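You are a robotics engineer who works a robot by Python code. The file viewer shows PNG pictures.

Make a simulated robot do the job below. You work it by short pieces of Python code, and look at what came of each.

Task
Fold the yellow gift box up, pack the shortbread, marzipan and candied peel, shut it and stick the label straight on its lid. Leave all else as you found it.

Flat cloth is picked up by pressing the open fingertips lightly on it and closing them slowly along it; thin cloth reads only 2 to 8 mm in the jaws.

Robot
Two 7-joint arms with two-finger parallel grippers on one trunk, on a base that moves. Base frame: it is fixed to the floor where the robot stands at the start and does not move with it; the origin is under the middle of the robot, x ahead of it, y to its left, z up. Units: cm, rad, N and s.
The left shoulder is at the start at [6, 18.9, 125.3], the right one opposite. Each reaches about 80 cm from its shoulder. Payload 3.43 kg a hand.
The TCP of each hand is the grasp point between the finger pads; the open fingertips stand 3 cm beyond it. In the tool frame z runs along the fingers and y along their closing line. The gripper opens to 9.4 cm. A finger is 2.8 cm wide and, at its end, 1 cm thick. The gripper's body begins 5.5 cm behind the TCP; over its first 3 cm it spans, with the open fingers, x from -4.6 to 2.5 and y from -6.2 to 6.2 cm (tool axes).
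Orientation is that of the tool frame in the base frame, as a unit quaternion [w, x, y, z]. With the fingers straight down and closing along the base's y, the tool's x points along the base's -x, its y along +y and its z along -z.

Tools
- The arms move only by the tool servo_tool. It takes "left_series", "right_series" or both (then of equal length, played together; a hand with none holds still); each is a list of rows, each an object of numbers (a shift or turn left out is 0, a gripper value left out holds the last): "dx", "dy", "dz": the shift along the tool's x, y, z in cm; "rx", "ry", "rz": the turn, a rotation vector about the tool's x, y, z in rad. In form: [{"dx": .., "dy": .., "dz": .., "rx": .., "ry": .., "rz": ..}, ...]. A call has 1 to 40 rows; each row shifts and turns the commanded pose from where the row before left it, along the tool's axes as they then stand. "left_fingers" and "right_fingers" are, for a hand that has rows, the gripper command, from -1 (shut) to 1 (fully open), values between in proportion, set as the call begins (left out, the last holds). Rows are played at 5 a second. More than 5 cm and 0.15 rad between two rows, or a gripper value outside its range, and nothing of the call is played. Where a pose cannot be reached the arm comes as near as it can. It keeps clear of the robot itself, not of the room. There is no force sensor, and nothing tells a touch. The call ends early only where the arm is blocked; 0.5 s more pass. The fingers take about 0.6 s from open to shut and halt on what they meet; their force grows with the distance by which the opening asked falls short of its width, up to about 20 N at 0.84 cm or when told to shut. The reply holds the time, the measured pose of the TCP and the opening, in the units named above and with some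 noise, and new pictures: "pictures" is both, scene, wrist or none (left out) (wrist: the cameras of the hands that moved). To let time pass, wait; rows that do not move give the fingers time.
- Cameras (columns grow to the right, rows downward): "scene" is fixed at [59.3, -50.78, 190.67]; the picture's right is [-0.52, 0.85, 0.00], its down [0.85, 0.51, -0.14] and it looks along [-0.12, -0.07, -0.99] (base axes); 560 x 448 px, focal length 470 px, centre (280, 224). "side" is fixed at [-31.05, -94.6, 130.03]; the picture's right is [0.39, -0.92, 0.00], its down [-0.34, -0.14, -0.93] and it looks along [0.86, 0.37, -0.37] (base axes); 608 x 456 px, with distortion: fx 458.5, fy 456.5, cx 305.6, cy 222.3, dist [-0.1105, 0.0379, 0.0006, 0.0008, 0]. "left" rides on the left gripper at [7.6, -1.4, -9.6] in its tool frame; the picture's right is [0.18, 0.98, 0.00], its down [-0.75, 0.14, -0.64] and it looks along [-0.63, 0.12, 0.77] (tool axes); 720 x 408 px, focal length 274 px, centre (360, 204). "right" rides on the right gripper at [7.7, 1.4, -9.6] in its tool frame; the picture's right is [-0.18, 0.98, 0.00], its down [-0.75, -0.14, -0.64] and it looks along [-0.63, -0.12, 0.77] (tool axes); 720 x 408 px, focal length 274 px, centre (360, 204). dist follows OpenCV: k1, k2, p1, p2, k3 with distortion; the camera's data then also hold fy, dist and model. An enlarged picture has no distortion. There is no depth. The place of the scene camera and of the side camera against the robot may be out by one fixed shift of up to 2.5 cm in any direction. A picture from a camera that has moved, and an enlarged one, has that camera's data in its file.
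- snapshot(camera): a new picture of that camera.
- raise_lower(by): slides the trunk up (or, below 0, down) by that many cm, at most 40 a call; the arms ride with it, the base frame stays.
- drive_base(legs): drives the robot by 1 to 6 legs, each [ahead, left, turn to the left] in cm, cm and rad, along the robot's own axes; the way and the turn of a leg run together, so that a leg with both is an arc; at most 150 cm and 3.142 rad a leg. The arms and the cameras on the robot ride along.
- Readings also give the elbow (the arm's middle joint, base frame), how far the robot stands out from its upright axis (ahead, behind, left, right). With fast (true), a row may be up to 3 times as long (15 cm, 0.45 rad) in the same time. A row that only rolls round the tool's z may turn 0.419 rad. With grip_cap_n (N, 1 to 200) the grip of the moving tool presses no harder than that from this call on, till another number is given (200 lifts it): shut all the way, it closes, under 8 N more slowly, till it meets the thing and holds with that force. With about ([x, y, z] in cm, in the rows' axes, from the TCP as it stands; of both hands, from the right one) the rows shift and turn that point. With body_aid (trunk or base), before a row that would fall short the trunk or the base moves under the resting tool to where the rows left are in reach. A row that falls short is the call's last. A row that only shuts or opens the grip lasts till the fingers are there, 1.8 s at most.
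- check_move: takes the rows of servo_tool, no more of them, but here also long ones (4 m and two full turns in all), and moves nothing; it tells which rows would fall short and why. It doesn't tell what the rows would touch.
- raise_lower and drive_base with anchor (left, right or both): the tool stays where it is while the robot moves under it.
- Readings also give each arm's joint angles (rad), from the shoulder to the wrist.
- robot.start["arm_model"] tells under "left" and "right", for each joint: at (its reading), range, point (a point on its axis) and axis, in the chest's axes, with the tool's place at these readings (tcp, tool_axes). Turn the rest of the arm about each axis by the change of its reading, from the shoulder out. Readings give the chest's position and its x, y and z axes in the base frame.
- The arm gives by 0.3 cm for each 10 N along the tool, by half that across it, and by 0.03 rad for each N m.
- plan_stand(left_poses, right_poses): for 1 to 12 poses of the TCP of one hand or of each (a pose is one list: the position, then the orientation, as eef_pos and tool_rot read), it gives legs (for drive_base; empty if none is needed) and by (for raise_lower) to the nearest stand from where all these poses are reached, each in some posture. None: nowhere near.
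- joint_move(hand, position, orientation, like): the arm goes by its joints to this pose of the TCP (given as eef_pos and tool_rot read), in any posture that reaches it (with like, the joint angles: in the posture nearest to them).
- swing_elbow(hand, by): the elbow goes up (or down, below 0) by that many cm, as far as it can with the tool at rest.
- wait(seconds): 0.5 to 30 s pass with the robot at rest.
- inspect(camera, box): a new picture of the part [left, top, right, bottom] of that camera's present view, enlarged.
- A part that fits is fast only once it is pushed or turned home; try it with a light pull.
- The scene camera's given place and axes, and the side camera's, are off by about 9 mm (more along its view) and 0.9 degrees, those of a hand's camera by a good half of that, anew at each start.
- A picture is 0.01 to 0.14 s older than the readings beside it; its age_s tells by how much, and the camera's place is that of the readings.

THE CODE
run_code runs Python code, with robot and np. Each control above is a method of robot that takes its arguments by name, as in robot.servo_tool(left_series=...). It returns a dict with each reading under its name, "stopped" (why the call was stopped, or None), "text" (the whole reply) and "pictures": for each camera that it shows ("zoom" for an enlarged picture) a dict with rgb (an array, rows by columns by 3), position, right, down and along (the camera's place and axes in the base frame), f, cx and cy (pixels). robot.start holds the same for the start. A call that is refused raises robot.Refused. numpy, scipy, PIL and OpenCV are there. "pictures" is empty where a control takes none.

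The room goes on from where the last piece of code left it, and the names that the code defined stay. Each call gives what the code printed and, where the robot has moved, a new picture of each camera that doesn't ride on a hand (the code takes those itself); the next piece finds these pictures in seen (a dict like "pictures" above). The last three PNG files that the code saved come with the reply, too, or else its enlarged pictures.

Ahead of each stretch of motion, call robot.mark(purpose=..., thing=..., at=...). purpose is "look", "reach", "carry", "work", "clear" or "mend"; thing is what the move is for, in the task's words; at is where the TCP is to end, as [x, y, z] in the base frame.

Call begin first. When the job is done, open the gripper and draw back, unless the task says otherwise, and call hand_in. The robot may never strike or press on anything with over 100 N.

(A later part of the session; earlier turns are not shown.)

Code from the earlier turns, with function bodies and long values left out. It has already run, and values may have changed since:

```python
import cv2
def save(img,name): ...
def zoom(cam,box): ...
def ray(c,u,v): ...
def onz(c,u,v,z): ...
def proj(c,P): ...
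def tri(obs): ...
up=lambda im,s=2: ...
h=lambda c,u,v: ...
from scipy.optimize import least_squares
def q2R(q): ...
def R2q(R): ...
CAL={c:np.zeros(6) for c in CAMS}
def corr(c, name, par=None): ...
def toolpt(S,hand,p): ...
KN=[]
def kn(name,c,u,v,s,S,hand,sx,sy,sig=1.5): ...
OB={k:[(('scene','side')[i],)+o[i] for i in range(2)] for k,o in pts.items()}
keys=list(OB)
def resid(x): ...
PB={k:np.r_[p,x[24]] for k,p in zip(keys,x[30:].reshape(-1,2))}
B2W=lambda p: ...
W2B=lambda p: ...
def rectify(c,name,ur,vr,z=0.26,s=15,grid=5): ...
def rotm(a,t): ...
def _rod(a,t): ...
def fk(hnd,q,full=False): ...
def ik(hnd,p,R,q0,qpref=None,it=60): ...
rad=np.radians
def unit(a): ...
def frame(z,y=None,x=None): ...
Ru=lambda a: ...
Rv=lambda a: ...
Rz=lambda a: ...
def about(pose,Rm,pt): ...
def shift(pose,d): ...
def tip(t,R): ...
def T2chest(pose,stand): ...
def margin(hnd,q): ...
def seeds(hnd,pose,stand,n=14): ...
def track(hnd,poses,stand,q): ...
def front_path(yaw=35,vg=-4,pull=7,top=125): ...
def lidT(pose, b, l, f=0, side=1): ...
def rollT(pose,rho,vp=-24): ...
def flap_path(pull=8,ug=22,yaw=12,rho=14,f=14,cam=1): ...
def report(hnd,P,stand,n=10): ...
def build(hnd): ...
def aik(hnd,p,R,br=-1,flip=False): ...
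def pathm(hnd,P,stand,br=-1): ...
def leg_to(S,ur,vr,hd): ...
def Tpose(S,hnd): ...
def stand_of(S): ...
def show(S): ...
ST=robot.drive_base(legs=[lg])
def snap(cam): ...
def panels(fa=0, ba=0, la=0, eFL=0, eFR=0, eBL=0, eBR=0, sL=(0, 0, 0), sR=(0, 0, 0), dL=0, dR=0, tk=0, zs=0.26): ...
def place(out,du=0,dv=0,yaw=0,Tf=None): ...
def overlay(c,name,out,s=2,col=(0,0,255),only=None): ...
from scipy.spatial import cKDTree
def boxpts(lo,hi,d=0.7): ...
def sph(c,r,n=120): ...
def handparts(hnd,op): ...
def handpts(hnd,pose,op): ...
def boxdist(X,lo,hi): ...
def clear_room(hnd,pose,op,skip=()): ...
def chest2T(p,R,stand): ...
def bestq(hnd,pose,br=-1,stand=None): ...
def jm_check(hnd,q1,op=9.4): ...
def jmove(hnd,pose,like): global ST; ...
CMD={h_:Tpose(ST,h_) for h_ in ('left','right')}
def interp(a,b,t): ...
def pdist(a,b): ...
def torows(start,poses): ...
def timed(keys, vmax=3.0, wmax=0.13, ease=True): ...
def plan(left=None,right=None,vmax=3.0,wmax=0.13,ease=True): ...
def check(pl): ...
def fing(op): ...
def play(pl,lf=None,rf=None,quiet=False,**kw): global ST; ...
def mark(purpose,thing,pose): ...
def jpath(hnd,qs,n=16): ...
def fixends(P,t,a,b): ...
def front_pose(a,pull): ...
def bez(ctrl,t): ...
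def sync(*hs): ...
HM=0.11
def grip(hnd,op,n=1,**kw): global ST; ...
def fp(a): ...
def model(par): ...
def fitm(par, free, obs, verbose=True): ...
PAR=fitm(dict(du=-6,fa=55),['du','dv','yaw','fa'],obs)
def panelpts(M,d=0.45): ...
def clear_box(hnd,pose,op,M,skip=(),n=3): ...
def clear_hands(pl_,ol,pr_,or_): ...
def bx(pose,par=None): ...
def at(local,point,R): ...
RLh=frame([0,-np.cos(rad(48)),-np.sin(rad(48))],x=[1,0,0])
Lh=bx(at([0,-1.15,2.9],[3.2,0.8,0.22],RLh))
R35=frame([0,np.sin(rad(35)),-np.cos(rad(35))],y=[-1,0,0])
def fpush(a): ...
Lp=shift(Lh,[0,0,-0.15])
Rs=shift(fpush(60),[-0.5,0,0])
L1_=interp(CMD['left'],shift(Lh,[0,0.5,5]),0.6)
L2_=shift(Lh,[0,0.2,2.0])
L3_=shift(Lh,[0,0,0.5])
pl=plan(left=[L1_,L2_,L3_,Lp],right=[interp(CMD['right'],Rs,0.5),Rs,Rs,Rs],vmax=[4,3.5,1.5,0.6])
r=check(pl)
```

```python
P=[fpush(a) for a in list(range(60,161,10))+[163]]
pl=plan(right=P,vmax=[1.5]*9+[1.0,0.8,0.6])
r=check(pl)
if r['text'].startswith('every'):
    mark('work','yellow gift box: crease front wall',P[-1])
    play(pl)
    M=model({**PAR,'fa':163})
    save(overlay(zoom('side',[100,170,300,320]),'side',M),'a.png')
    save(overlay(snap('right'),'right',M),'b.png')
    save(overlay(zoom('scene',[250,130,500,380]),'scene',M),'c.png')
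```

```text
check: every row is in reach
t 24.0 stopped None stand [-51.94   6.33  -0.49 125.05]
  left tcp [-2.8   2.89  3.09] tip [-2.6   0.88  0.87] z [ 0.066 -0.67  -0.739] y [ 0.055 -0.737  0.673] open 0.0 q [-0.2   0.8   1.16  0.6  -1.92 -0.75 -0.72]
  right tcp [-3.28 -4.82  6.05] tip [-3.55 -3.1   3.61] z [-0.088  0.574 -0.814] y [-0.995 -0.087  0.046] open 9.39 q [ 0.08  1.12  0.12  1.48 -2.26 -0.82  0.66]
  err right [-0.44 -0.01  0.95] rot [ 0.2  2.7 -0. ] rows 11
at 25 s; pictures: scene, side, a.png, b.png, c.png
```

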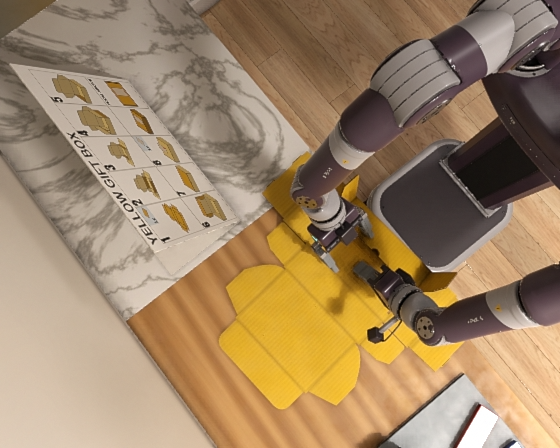

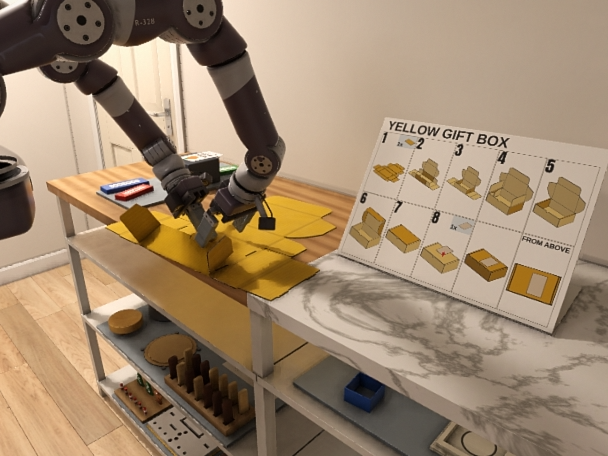

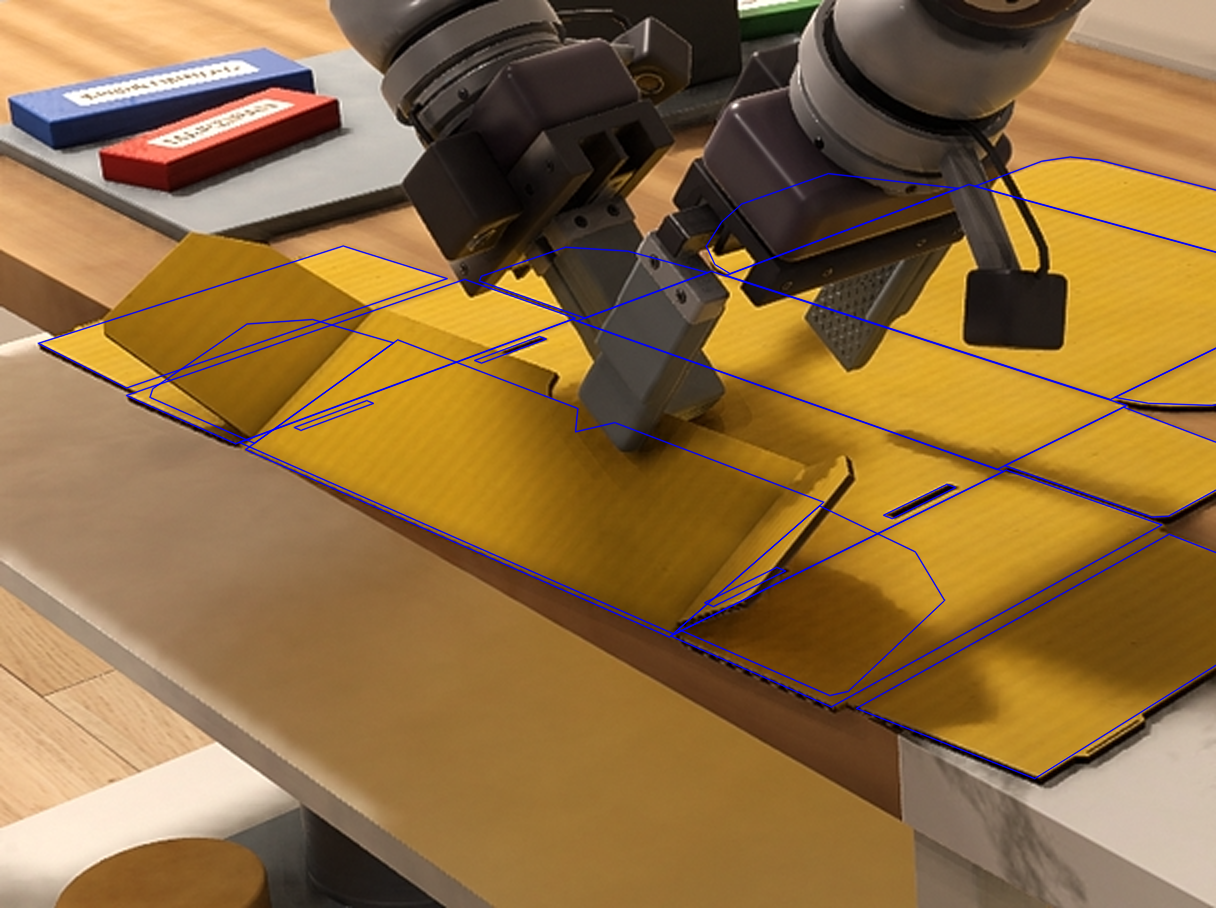

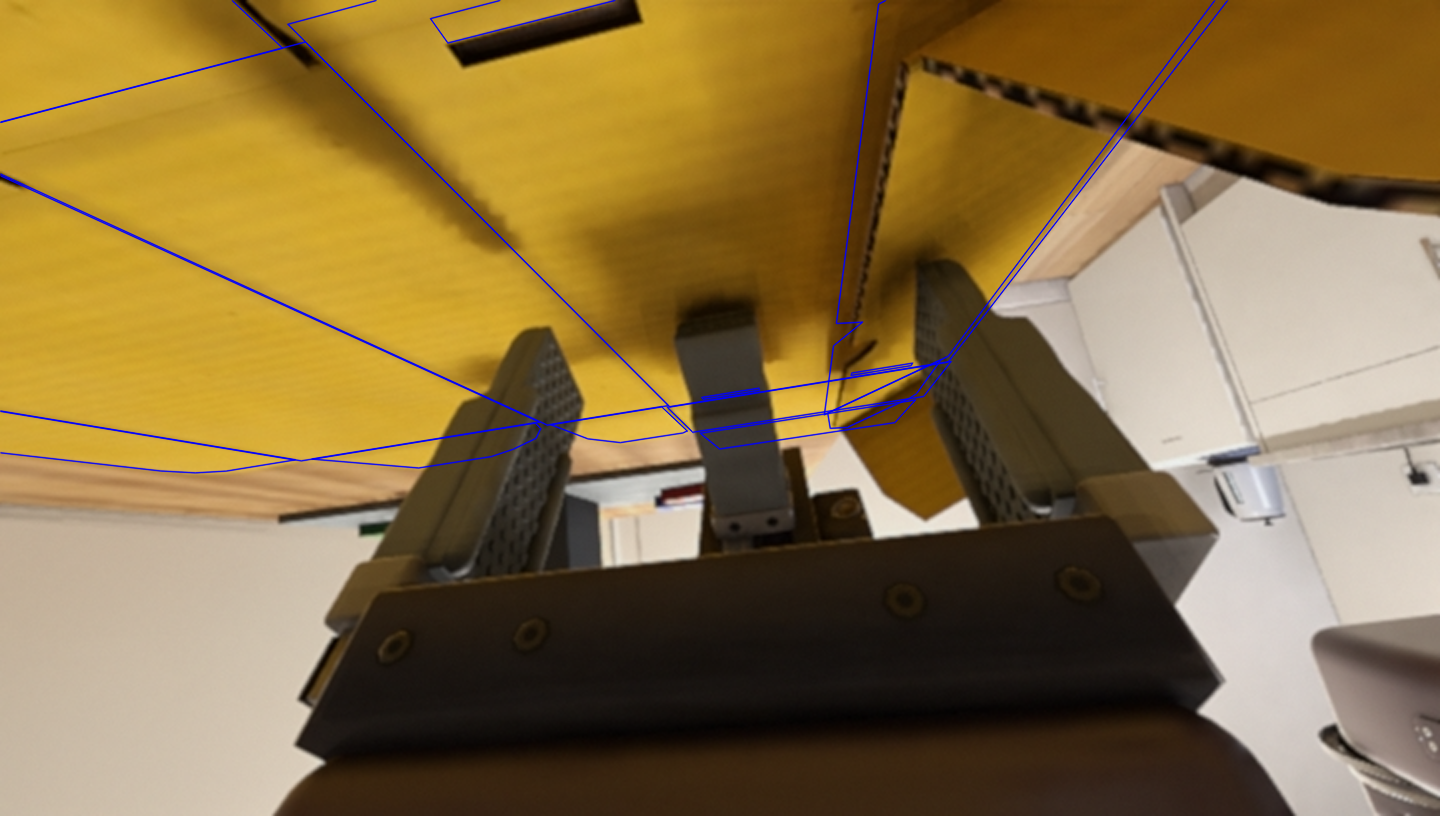

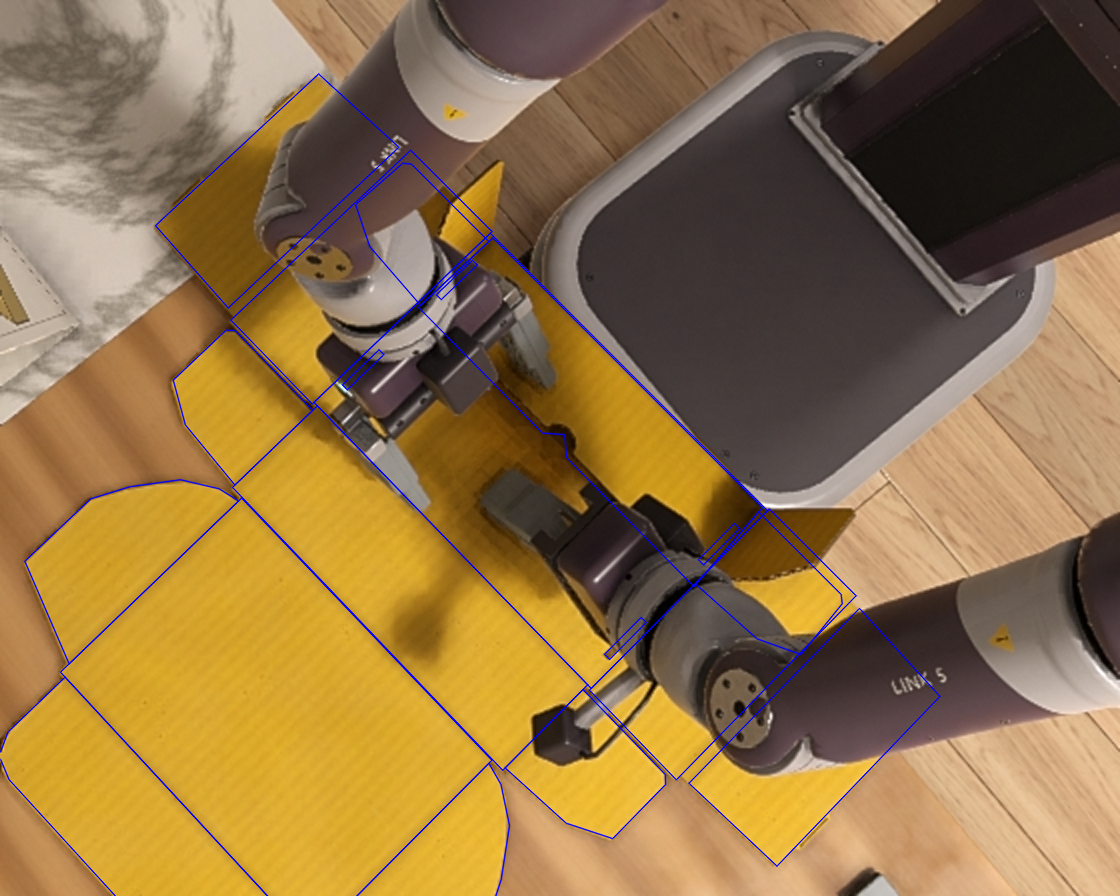

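```python
P=[fpush(a) for a in (150,140,130,120,110,100,90,80,70,62)]
pl=plan(right=P,vmax=1.8)
mark('work','yellow gift box: let front wall rise',P[-1])
play(pl)
A=zoom('scene',[250,130,500,380]); Bz=zoom('side',[100,170,300,320]); R3=snap('right')
M=model({**PAR,'fa':80})
save(overlay(Bz,'side',M),'a.png')
save(overlay(R3,'right',M),'b.png')
save(overlay(A,'scene',M),'c.png')
```

```text
t 27.3 stopped None stand [-51.73   6.26  -0.49 125.01]
  left tcp [-2.78  2.89  3.07] tip [-2.59  0.88  0.85] z [ 0.062 -0.67  -0.74 ] y [ 0.061 -0.737  0.673] open 0.0 q [-0.2   0.79  1.17  0.61 -1.92 -0.76 -0.72]
  right tcp [-11.81  -5.47   8.26] tip [-11.96  -3.75   5.81] z [-0.05   0.574 -0.817] y [-0.996 -0.087 -0.001] open 9.38 q [ 0.12  0.83  0.31  1.84 -2.   -0.66  0.26]
  err right [0.02 0.13 0.13] rot [ 0.2 -0.  -0. ] rows 8
at 27 s; pictures: scene, side, a.png, b.png, c.png
```

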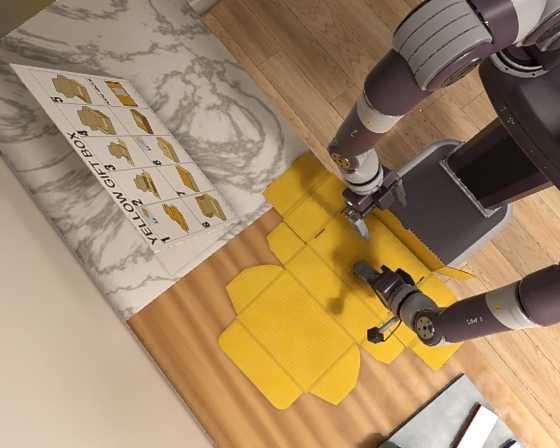

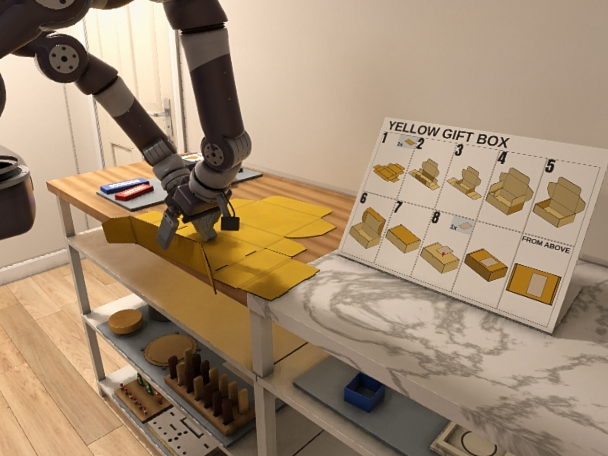

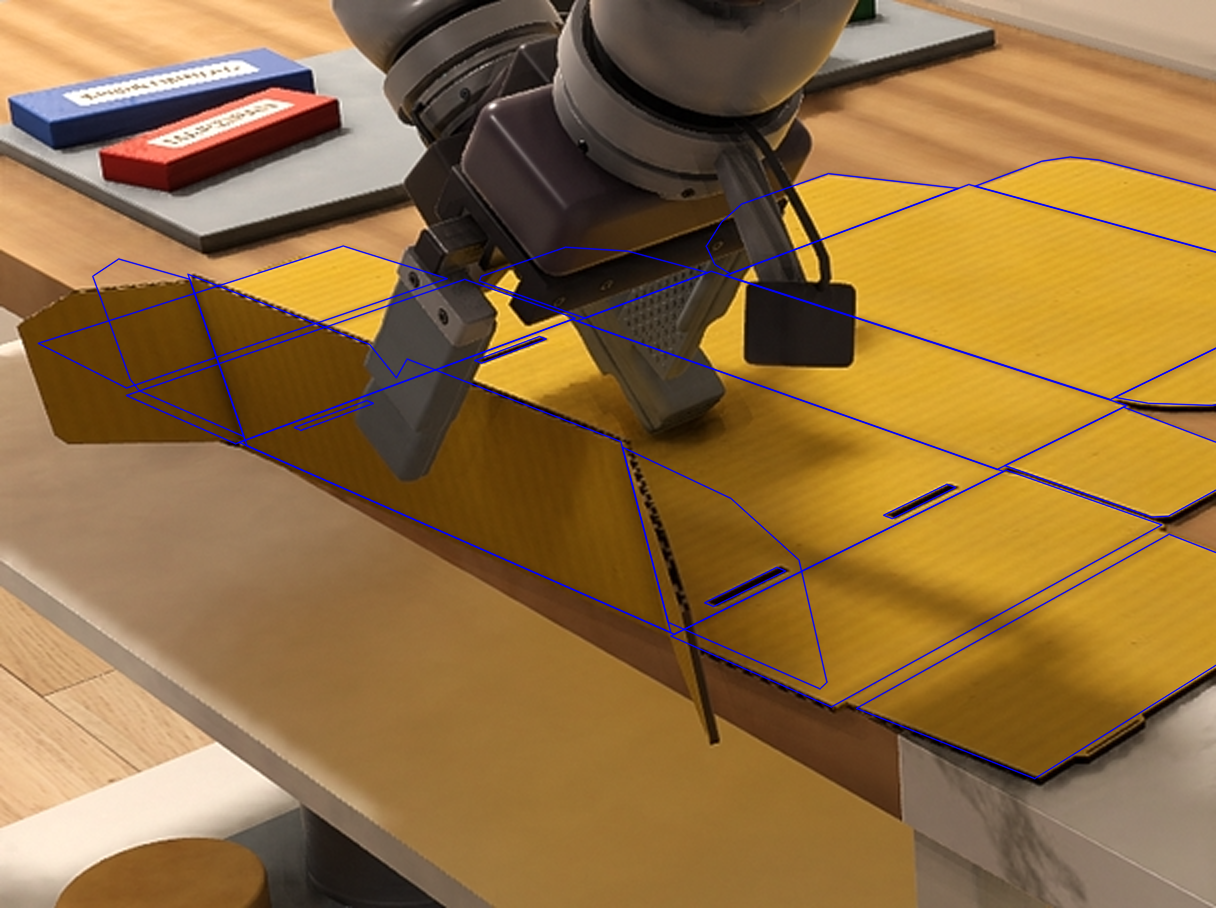

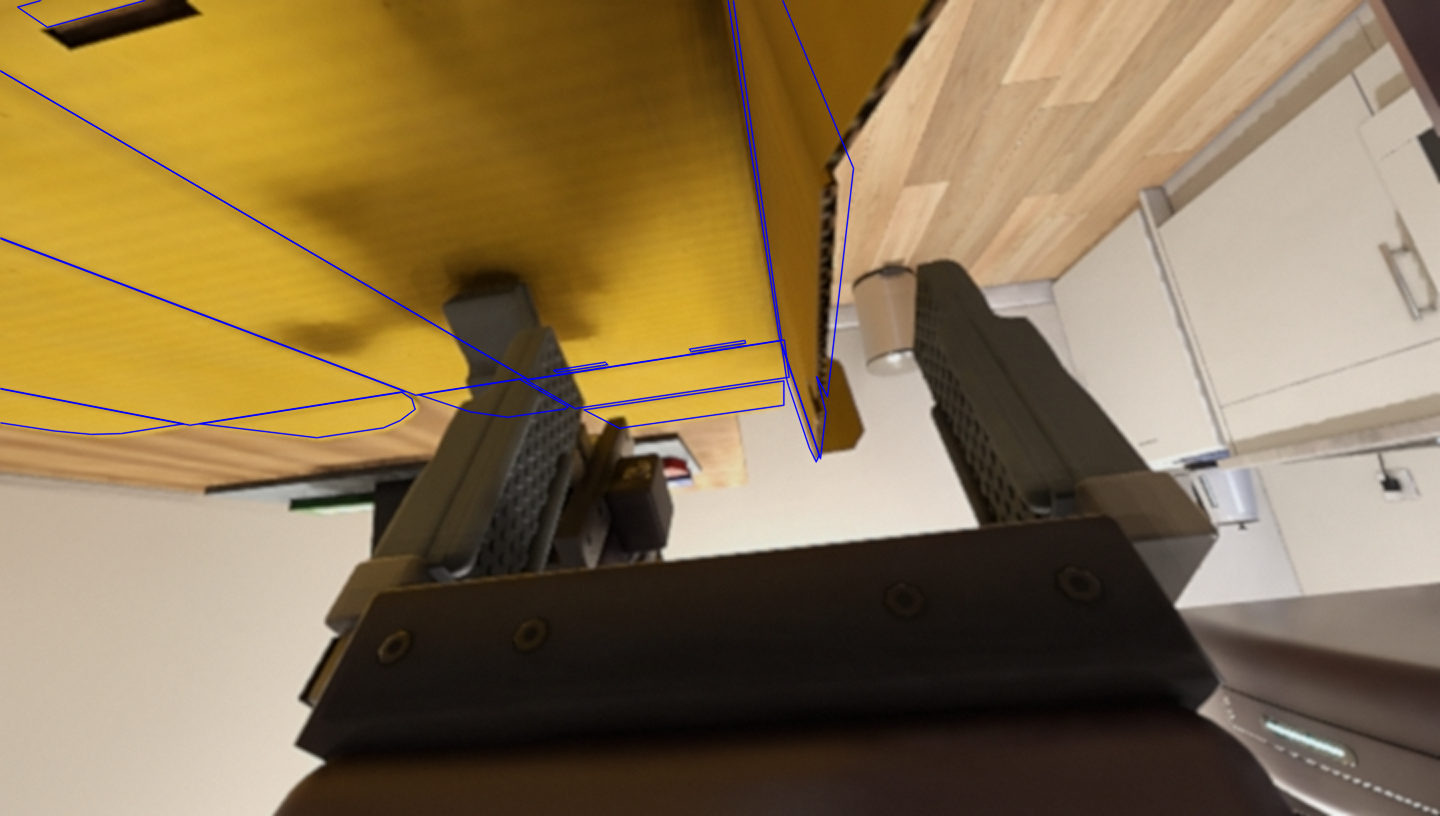

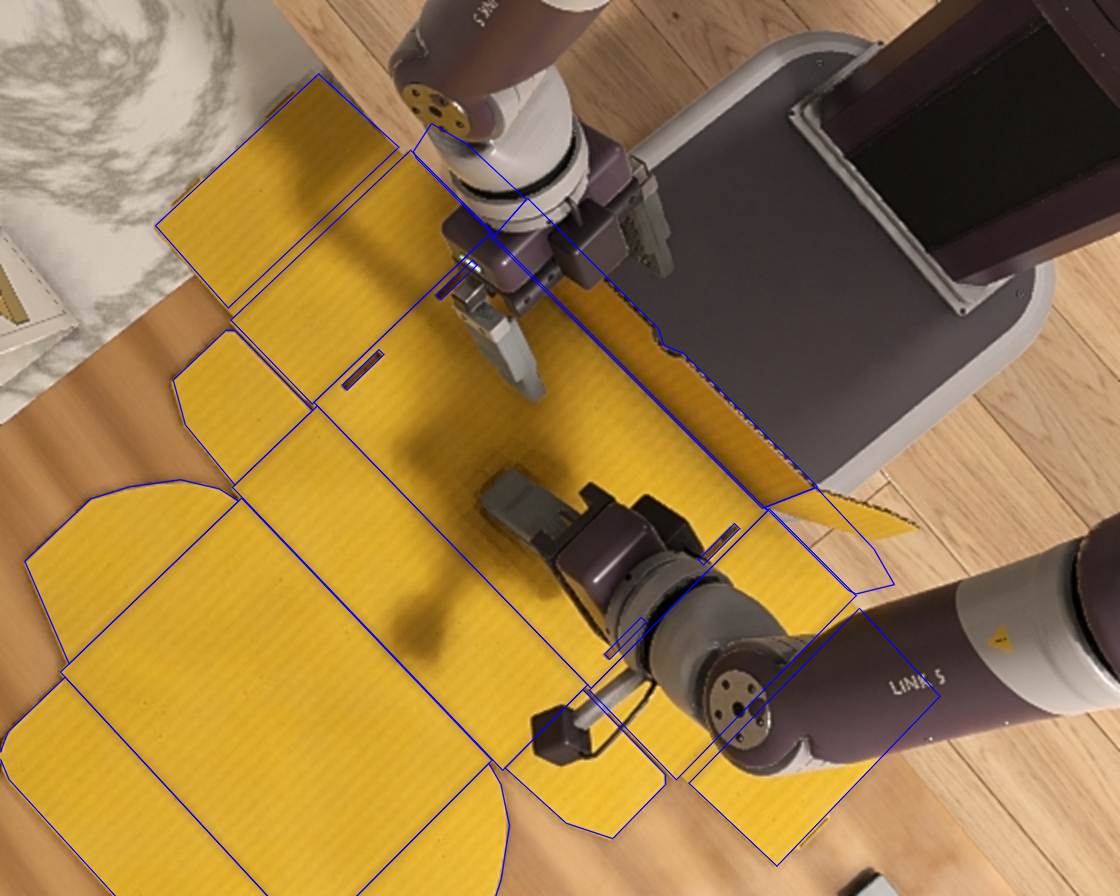

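```python
old=[('side',Bz,'eFL',2,104,322),('side',Bz,'eFL',3,192,234),('side',Bz,'eFL',4,262,240),('side',Bz,'front',5,372,308),('side',Bz,'eFR',3,852,478),('side',Bz,'eFR',4,846,458),('side',Bz,'eFR',2,755,597),('side',Bz,'front',1,803,466),('scene',A,'eFL',2,855,510),('scene',A,'eFR',2,500,162)]
fitm({**PAR,'fa':150,'eFL':-45,'eFR':-45},['fa','eFL','eFR'],old)
new=[('side',Bz,'eFR',2,714,738),('side',Bz,'front',1,622,441),('side',Bz,'eFL',2,55,433),('side',Bz,'eFL',3,18,328),('side',Bz,'eFL',4,72,292),('side',Bz,'front',5,190,275),('scene',A,'eFL',3,920,527)]
PAR=fitm({**PAR,'fa':80,'eFL':-30,'eFR':-30},['fa','eFL','eFR'],new)
```

```text
{'du': -5.89, 'fa': 148.54, 'dv': 0.6, 'yaw': 5.02, 'eFL': -60.84, 'eFR': -36.53}
res [ -4. -24.  -6. -26.   4. -12.   5.  -3. -11.  -1.  -5.  -3.  -3.  -5.
   2.  -2.  18.   7. -47. -25.]
{'du': -5.89, 'fa': 80.64, 'dv': 0.6, 'yaw': 5.02, 'eFL': -31.18, 'eFR': -30.67}
res [ 0.  2.  1. -1.  0. -1. -2. -1. -3. -1.  0. -2.  1.  1.]
at 27 s; pictures: none, as the robot has not moved
```

```python
for e in (-45,-70):
    fitm({**PAR,'fa':150,'eFL':e,'eFR':e},['fa','eFL','eFR'],old[:8])
    fitm({**PAR,'fa':150,'eFL':e,'eFR':e},['eFL','eFR'],old[8:])
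print(proj(corr(Bz,'side'),B2W(model({**PAR,'fa':150,'eFL':-60,'eFR':-60})['eFR']))*2)
print(proj(corr(Bz,'side'),B2W(model({**PAR,'fa':150,'eFL':-60,'eFR':-60})['eFL']))*2)
```

```text
{'du': -5.89, 'fa': 149.07, 'dv': 0.6, 'yaw': 5.02, 'eFL': -35.61, 'eFR': -34.92}
res [-2. -1. -5. -0.  3.  5.  6. -2. -4.  3. -0.  0.  3. -1.  3. -1.]
{'du': -5.89, 'fa': 150, 'dv': 0.6, 'yaw': 5.02, 'eFL': -68.48, 'eFR': -66.53}
res [ 11.  -5.   6. -12.]
{'du': -5.89, 'fa': 149.07, 'dv': 0.6, 'yaw': 5.02, 'eFL': -35.61, 'eFR': -34.92}
res [-2. -1. -5. -0.  3.  5.  6. -2. -4.  3. -0.  0.  3. -1.  3. -1.]
{'du': -5.89, 'fa': 150, 'dv': 0.6, 'yaw': 5.02, 'eFL': -68.48, 'eFR': -66.53}
res [ 11.  -5.   6. -12.]
[[679.08264321 626.61864321]
 [666.38112258 544.41474261]
 [674.17306337 528.84068339]
 [767.25584762 416.83263713]
 [795.95207622 418.88698016]
 [804.83611026 471.81857718]]
[[251.43753026 439.38128562]
 [103.35463296 311.5305932 ]
 [102.56087352 295.79014268]
 [190.90063858 208.3007294 ]
 [269.81694918 229.8546812 ]
 [373.24335364 310.2583818 ]]
at 27 s; pictures: none, as the robot has not moved
```

```python
R25=frame([0,np.sin(rad(25)),-np.cos(rad(25))],y=[-1,0,0])
RH=tip([-7.6,-3.8,2.5],R25)   # right hand on the front wall, box frame
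Rh=bx(RH)
M=model({**PAR,'fa':90})
print(clear_box('right',Rh,0.66,M,skip=[('f','front')]),clear_box('right',Rh,5.5,model(PAR)),clear_hands(Tpose(ST,'left'),0,Rh,5.5),bestq('right',Rh)[1])
sync('right')
mid=interp(CMD['right'],Rh,0.6); mid=shift(mid,[-0.4,0,0.6])
pl=plan(right=[mid,Rh],vmax=2.0); r=check(pl)
if r['text'].startswith('every'):
    mark('reach','yellow gift box: front wall',Rh)
    play(pl,rf=5.5)
    grip('right',0,n=2)
    save(overlay(zoom('side',[90,150,320,330]),'side',M),'a.png')
    save(overlay(snap('right'),'right',M),'b.png')
```

```text
[(1.7, 'fm', 'base'), (1.7, 'fp', 'base'), (1.9, 'body', 'front')] [(1.7, 'fm', 'base'), (1.7, 'fp', 'front'), (2.0, 'body', 'front')] (6.2, 'fp', 'fm') 0.8313623251511473
check: every row is in reach
t 28.3 stopped None stand [-51.72   6.27  -0.5  125.01]
  left tcp [-2.78  2.89  3.07] tip [-2.59  0.88  0.85] z [ 0.062 -0.67  -0.74 ] y [ 0.061 -0.737  0.673] open 0.0 q [-0.2   0.79  1.17  0.61 -1.92 -0.76 -0.72]
  right tcp [-13.2   -5.23   5.17] tip [-13.3   -3.96   2.45] z [-0.035  0.422 -0.906] y [-0.996 -0.086 -0.002] open 5.47 q [ 0.03  0.82  0.38  1.86 -1.87 -0.46  0.19]
  err right [-0.18 -0.12 -0.05] rot [ 0.  -0.1 -0.1] rows 3
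t 29.3 stopped None stand [-51.7    6.28  -0.49 125.01]
  left tcp [-2.76  2.88  3.07] tip [-2.58  0.87  0.85] z [ 0.062 -0.67  -0.74 ] y [ 0.061 -0.737  0.673] open 0.0 q [-0.2   0.79  1.17  0.61 -1.92 -0.76 -0.72]
  right tcp [-13.15  -5.06   5.27] tip [-13.27  -3.81   2.55] z [-0.039  0.417 -0.908] y [-0.996 -0.091  0.001] open 0.73 q [ 0.02  0.82  0.38  1.86 -1.87 -0.45  0.2 ]
  err right [-0.14  0.05  0.05] rot [-0.2  0.   0.2]
at 29 s; pictures: scene, side, a.png, b.png
```

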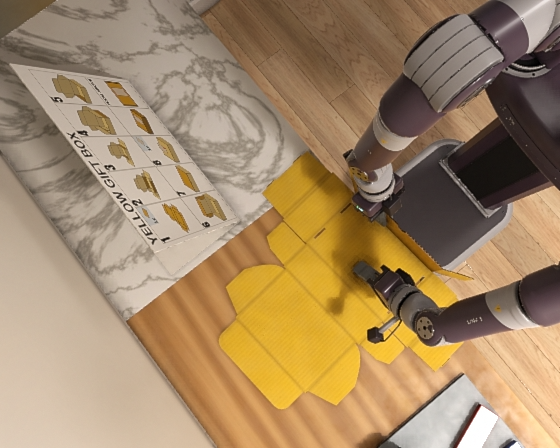

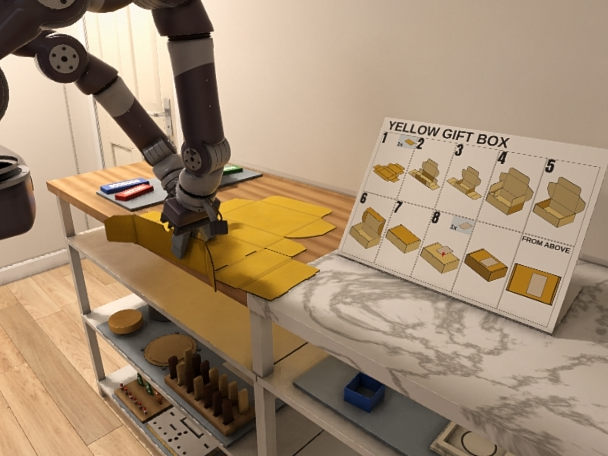

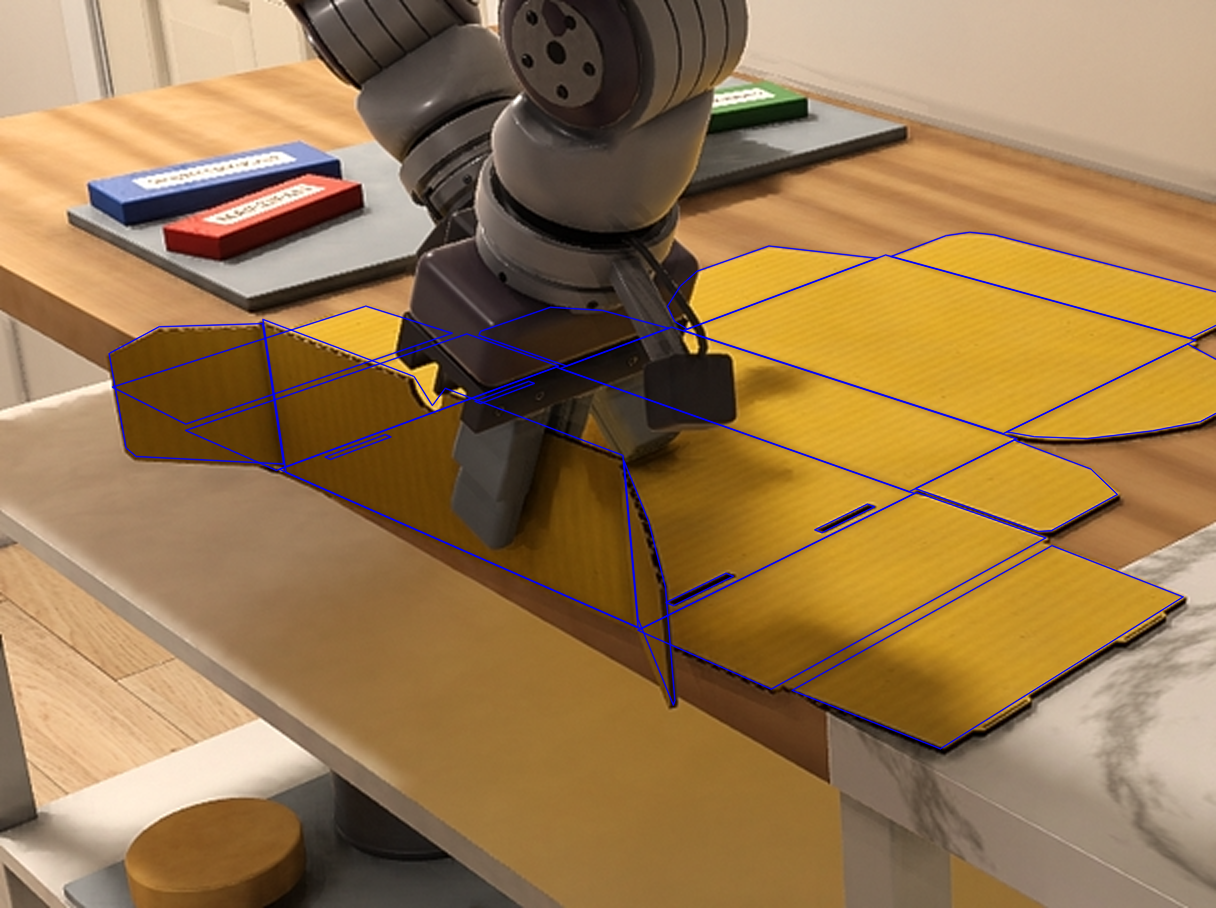

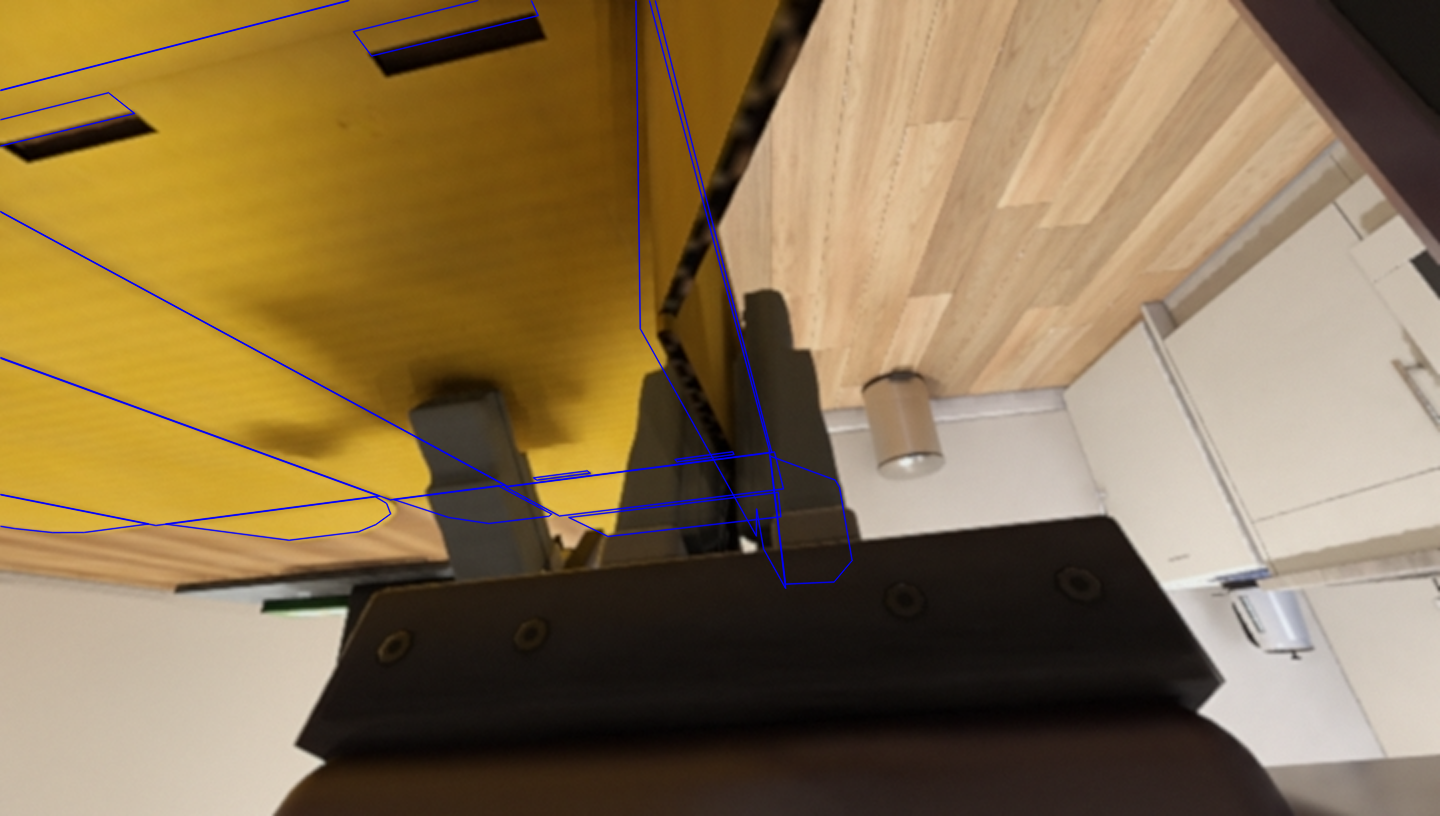

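```python
def fingerlines(hnd,pose=None,op=None):
    pose=pose or Tpose(ST,hnd); o=(ST[hnd+'_opening'] if op is None else op)/2; out={}
    for s in (1,-1):
        for nm,yy in (('i',o),('o',o+1)):
            out[hnd+nm+str(s)]=pose[0]+np.array([[-1.38,s*yy,0.4],[-1.38,s*yy,2.95],[1.38,s*yy,2.95],[1.38,s*yy,0.4]])@pose[1].T
    return out
PAR={**PAR,'fa':90}
z1=zoom('side',[160,205,240,265]); z2=zoom('scene',[330,190,420,290])
H={**fingerlines('left'),**fingerlines('right')}
save(overlay(z1,'side',{**H,**model(PAR)}),'a.png'); save(overlay(z2,'scene',{**H,**model(PAR)}),'b.png')
save(overlay(snap('left'),'left',{**H,**model(PAR)}),'c.png')
```

```text
at 29 s; pictures: a.png, b.png, c.png
```

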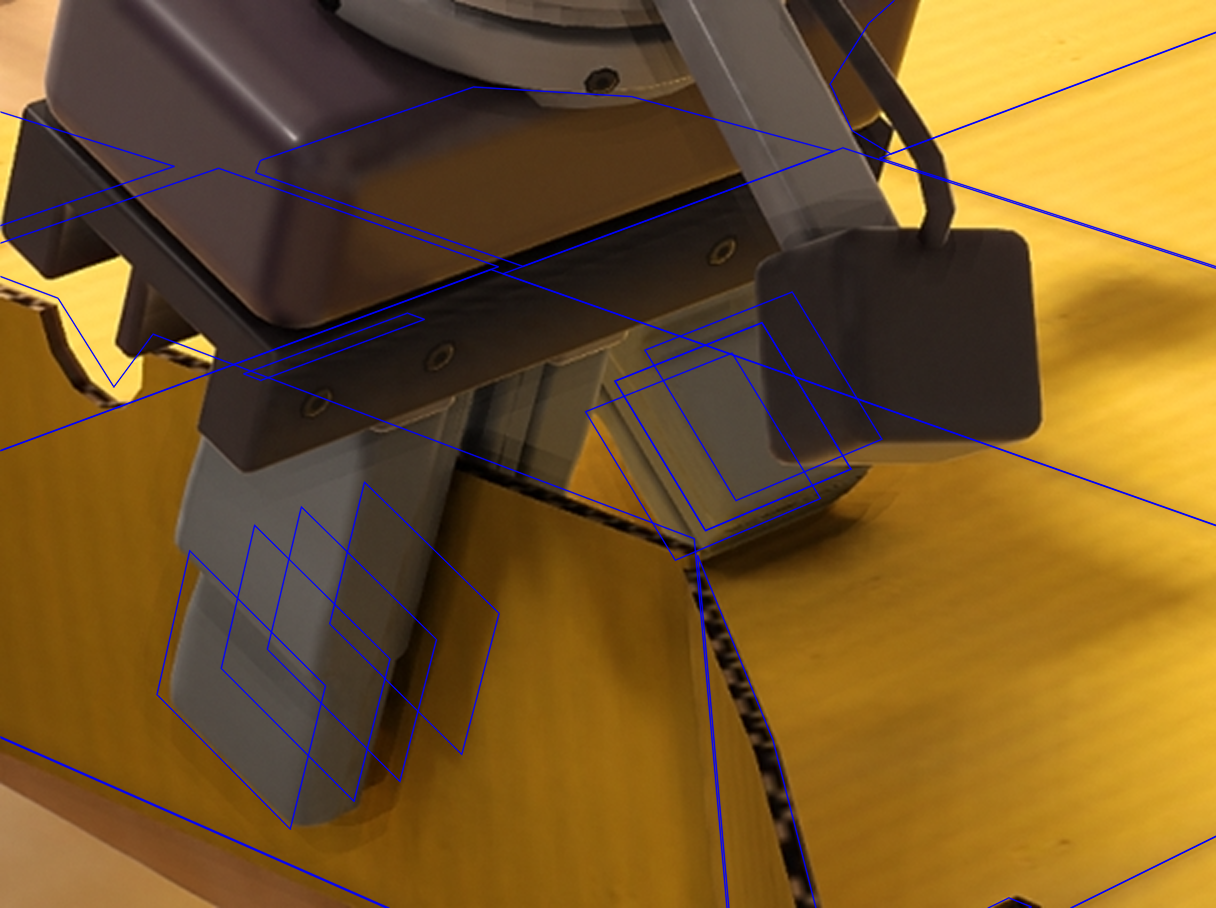

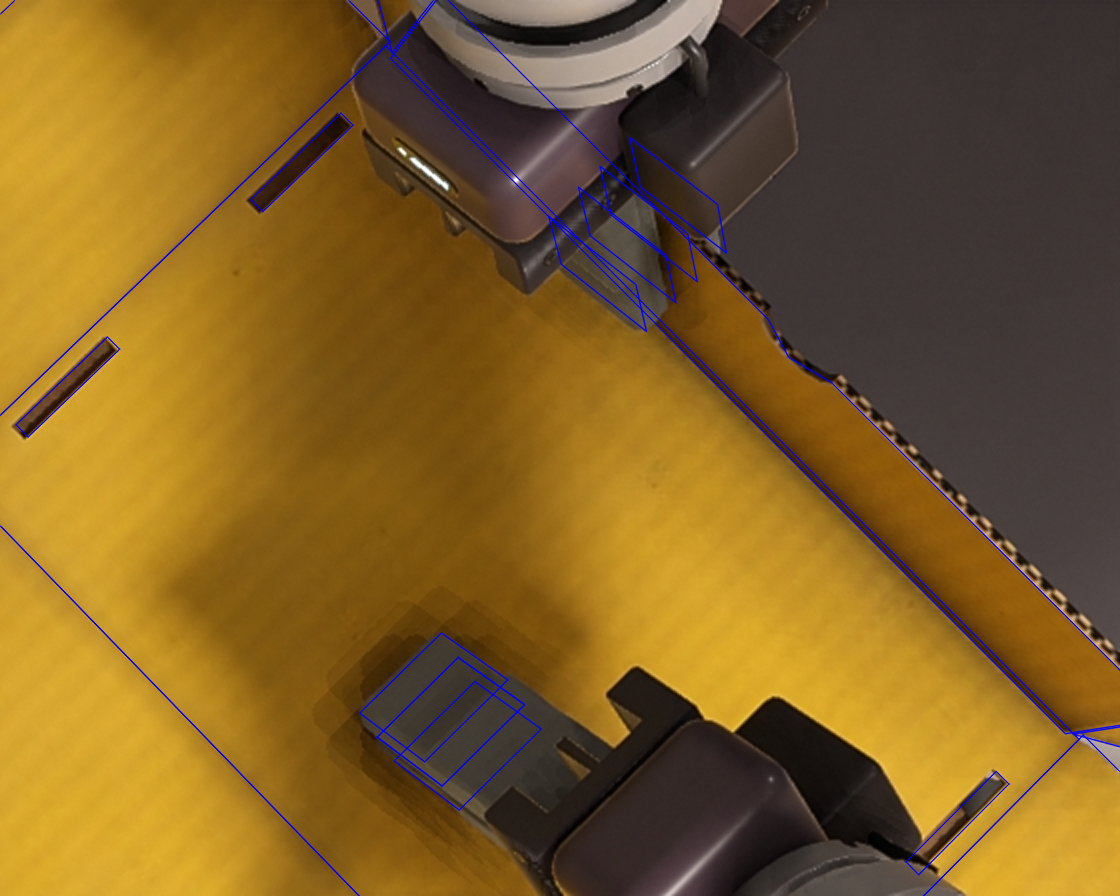

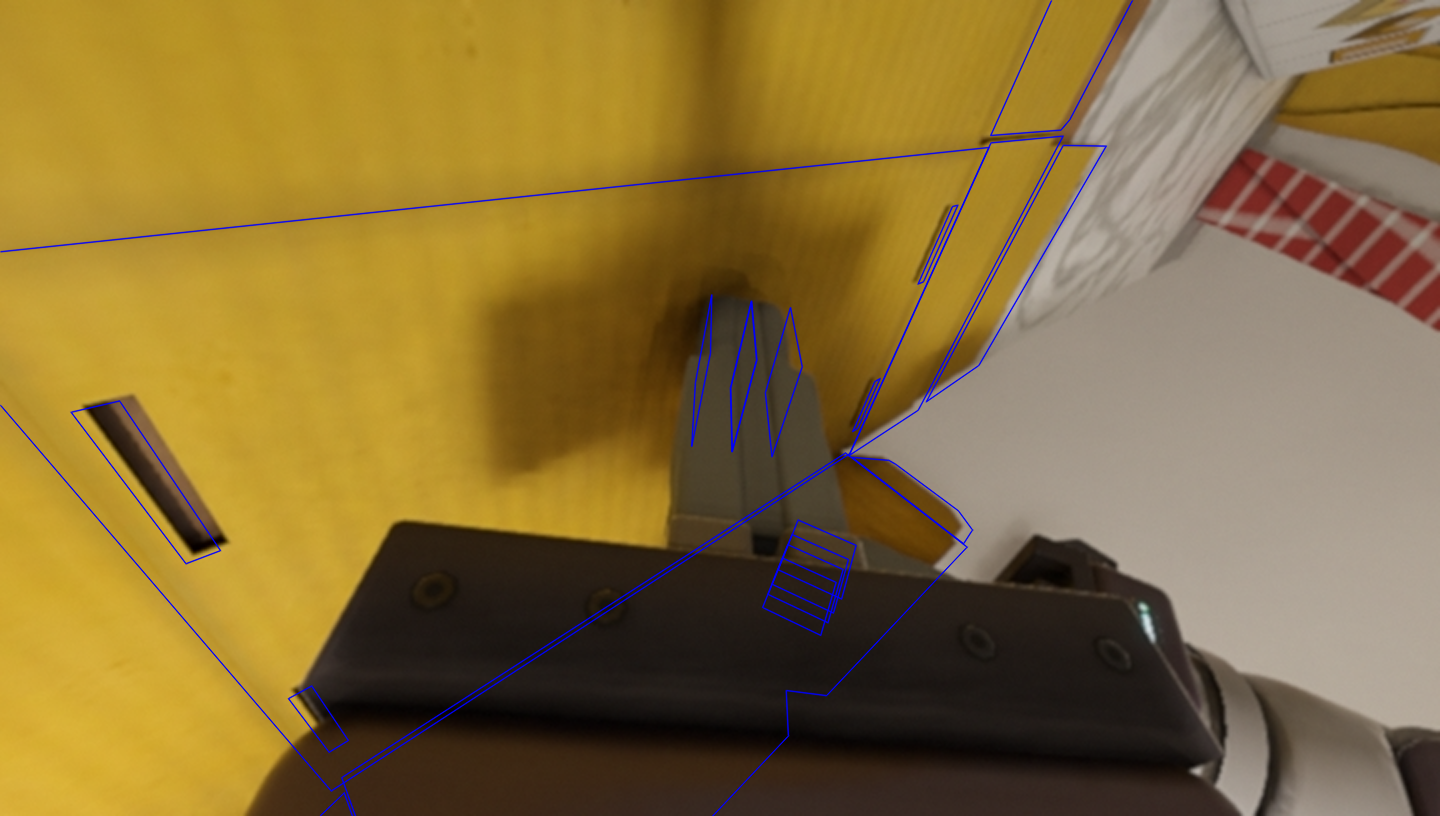

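```python
Rn=snap('right');Ln=snap('left')
bw=lambda u,v:B2W(Rz(PAR['yaw'])@np.array([u,v,0.22])+[PAR['du'],PAR['dv'],0])
HOB={'right':[(Rn,bw(-2.47,-10.95),385,76,3),(Rn,bw(-5.6,-10.95),545,36,3),(Rn,bw(5.6,-10.95),28,162,3),(Rn,bw(2.47,-10.95),156,131,3)],
'left':[(Ln,bw(5.6,11.37),83,406,4),(Ln,bw(5.6,10.95),134,395,4),(Ln,bw(2.47,10.95),229,542,4),(Ln,bw(2.47,11.37),192,555,4),(Ln,bw(4.03,-11.16),933,245,2),(Ln,bw(-4.03,-11.16),862,405,2),(Ln,bw(7.81,-11.62),985,141,2)]}
for k in keys:
    for name,c,u,v in OB[k]:
        if name in HOB: HOB[name].append((c,PB[k]+[0,0,0.05],2*u,2*v,5))
for name,c,u,v,S,hand,sx,sy,sig in KN:
    if name in HOB: HOB[name].append((c,toolpt(S,hand,[1.34*sx,S[hand+'_opening']/2*sy,2.93]),2*u,2*v,4))
def recal(name):
    f=lambda x:np.r_[np.concatenate([(2*proj(corr(c,name,x),P)[0]-[u,v])/s for c,P,u,v,s in HOB[name]]),x[:3]/0.4,x[3:]/0.008]
    s=least_squares(f,CAL[name]); print(name,CAL[name].round(3),'->',s.x.round(3),'before',(f(CAL[name])**2).sum().round(0),'after',round(2*s.cost)); print(s.fun.round(1)); return s.x
nl=recal('left'); nr=recal('right')
```

```text
left [-0.484 -0.421  0.067  0.003 -0.005  0.004] -> [-0.523 -0.35  -0.071  0.004 -0.002  0.004] before 62.0 after 18
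[ 0.2  0.3 -0.8  0.3 -0.4  0.8  0.4  0.8  0.9  0.8  1.1  0.1  0.8  0.8
 -0.   0.2 -0.1 -0.1 -0.2  0.4  0.1  0.1 -0.4 -0.2 -1.3 -0.4  1.2 -0.3
 -1.3 -1.3  0.2 -1.  -1.3 -0.9 -0.2  0.6 -0.3  0.5]
right [-0.273 -0.242  0.12  -0.006 -0.006 -0.002] -> [-0.305 -0.24  -0.245 -0.006 -0.006  0.004] before 327.0 after 54
[-0.2 -1.7 -0.1 -1.5 -1.6 -0.8 -0.2 -1.3  0.2 -0.2  0.5 -0.3  0.8  0.8
  1.1  0.3 -0.1 -0.   0.5 -0.3 -2.7  1.7  3.1  1.6 -2.3 -0.4  2.9  1.1
 -0.8 -0.6 -0.6 -0.7 -0.8  0.6]
at 29 s; pictures: none, as the robot has not moved
```

```python
CAL['left'],CAL['right']=nl,nr
# the right hand's grip, in the box frame
Rm_=Rz(PAR['yaw']); sync('right'); RHb=(Rm_.T@(CMD['right'][0]-[PAR['du'],PAR['dv'],0]),Rm_.T@CMD['right'][1])
def boxpose(pose,du,dv,yaw,rho): return bx(rollT(pose,rho,-26.5),dict(du=du,dv=dv,yaw=yaw))
def rolled(par,rho):
    return {k:np.array([boxpose((p,np.eye(3)),par['du'],par['dv'],par['yaw'],rho)[0] for p in X]) for k,X in model({**par,'du':0,'dv':0,'yaw':0}).items()}
GF=tip([20.8,11.7,HM],frame([np.sin(rad(5)),-np.cos(rad(5)),0],x=[1,0,0]))
Lg=boxpose(lidT(GF,0,0,14),-8,0,0,14); Lw=shift(Lg,-8.0*Lg[1][:,2]+[0,0,-0.8])
sync('left'); L0=CMD['left']
ts=np.linspace(0,1,13)[1:]
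PL=[(bez([L0[0],L0[0]+[0,1,9],Lw[0]+[-3,-6,3],Lw[0]],t),interp(L0,Lw,t)[1]) for t in ts]+[Lw]*4
ss=[0,0,0,0,0,0.03,0.1,0.18,0.27,0.37,0.47,0.58,0.7,0.82,0.93,1]
prs=[dict(du=PAR['du']+(-8-PAR['du'])*s,dv=PAR['dv']*(1-s),yaw=PAR['yaw']*(1-s)) for s in ss]
PR=[boxpose(RHb,p['du'],p['dv'],p['yaw'],14*s) for p,s in zip(prs,ss)]
for i in range(1,16,2): print(i,clear_box('left',PL[i],5,rolled({**PAR,**prs[i]},14*ss[i]),n=1),clear_room('left',PL[i],5))
pl=dict(left=PL,right=PR); print(max(pdist(a,b)[0] for a,b in zip([L0]+PL,PL)))
r=check(pl)
```

```text
1 [(2.4, 'fm', 'base')] (2.59, 'fm', 'table')
3 [(5.7, 'fm', 'back')] (5.92, 'fm', 'table')
5 [(7.9, 'fm', 'back')] (8.37, 'fm', 'table')
7 [(7.9, 'fm', 'back')] (9.84, 'fm', 'table')
9 [(6.3, 'fm', 'dustL')] (9.34, 'body', 'disp')
11 [(3.6, 'fm', 'dustL')] (5.6, 'body', 'disp')
13 [(2.8, 'fm', 'dustL')] (5.6, 'body', 'disp')
15 [(3.2, 'fm', 'dustL')] (5.6, 'body', 'disp')
2.566094495689068
check: every row is in reach
at 29 s; pictures: scene, side
```

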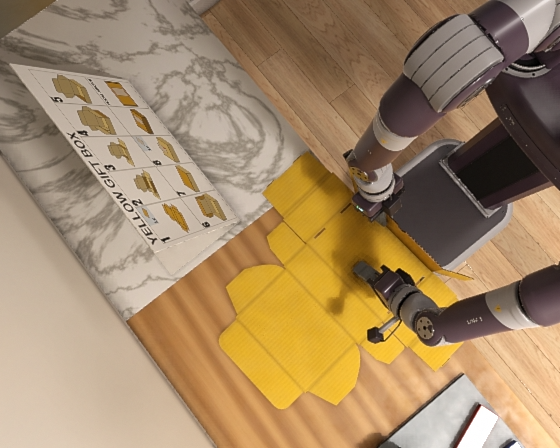

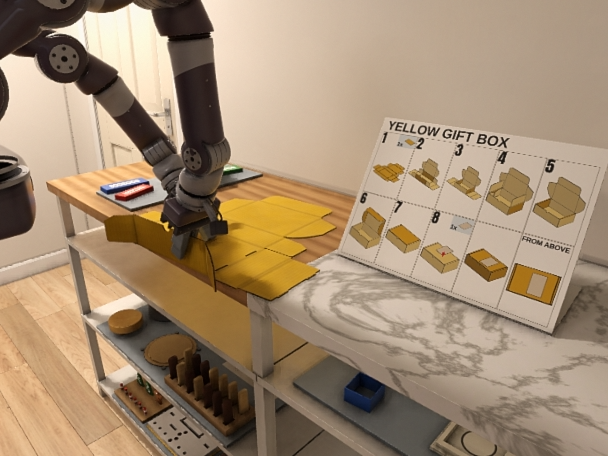

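```python
mark('work','yellow gift box: tip blank so the lid wing can be gripped',PR[-1])
play(pl)
PAR={**PAR,'du':-8,'dv':0,'yaw':0}
M=rolled(PAR,14)
A=zoom('scene',[190,110,520,420]); Bz=zoom('side',[70,130,350,330]); Ln=snap('left')
save(overlay(Bz,'side',M),'a.png');save(overlay(A,'scene',M),'b.png');save(overlay(Ln,'left',M),'c.png')
```

```text
t 33.7 stopped None stand [-51.48   6.52  -0.49 124.94]
  left tcp [11.61 19.84 13.69] tip [11.87 17.21 12.27] z [ 0.088 -0.876 -0.475] y [ 0.004 -0.476  0.879] open 0.0 q [ 0.23  1.48  0.28  0.25 -2.07 -1.47 -0.49]
  right tcp [-15.8  -7.   10.2] tip [-15.81  -5.11   7.87] z [-0.004  0.628 -0.778] y [-1.    -0.004  0.002] open 0.72 q [ 0.23  0.7   0.41  1.98 -1.88 -0.69  0.09]
  err left [-0.23 -0.28 -0.25] rot [0.4 0.2 0.1] rows 16
  err right [-0.07 -0.07 -0.11] rot [0.2 0.1 0. ] rows 16
at 34 s; pictures: scene, side, a.png, b.png, c.png
```

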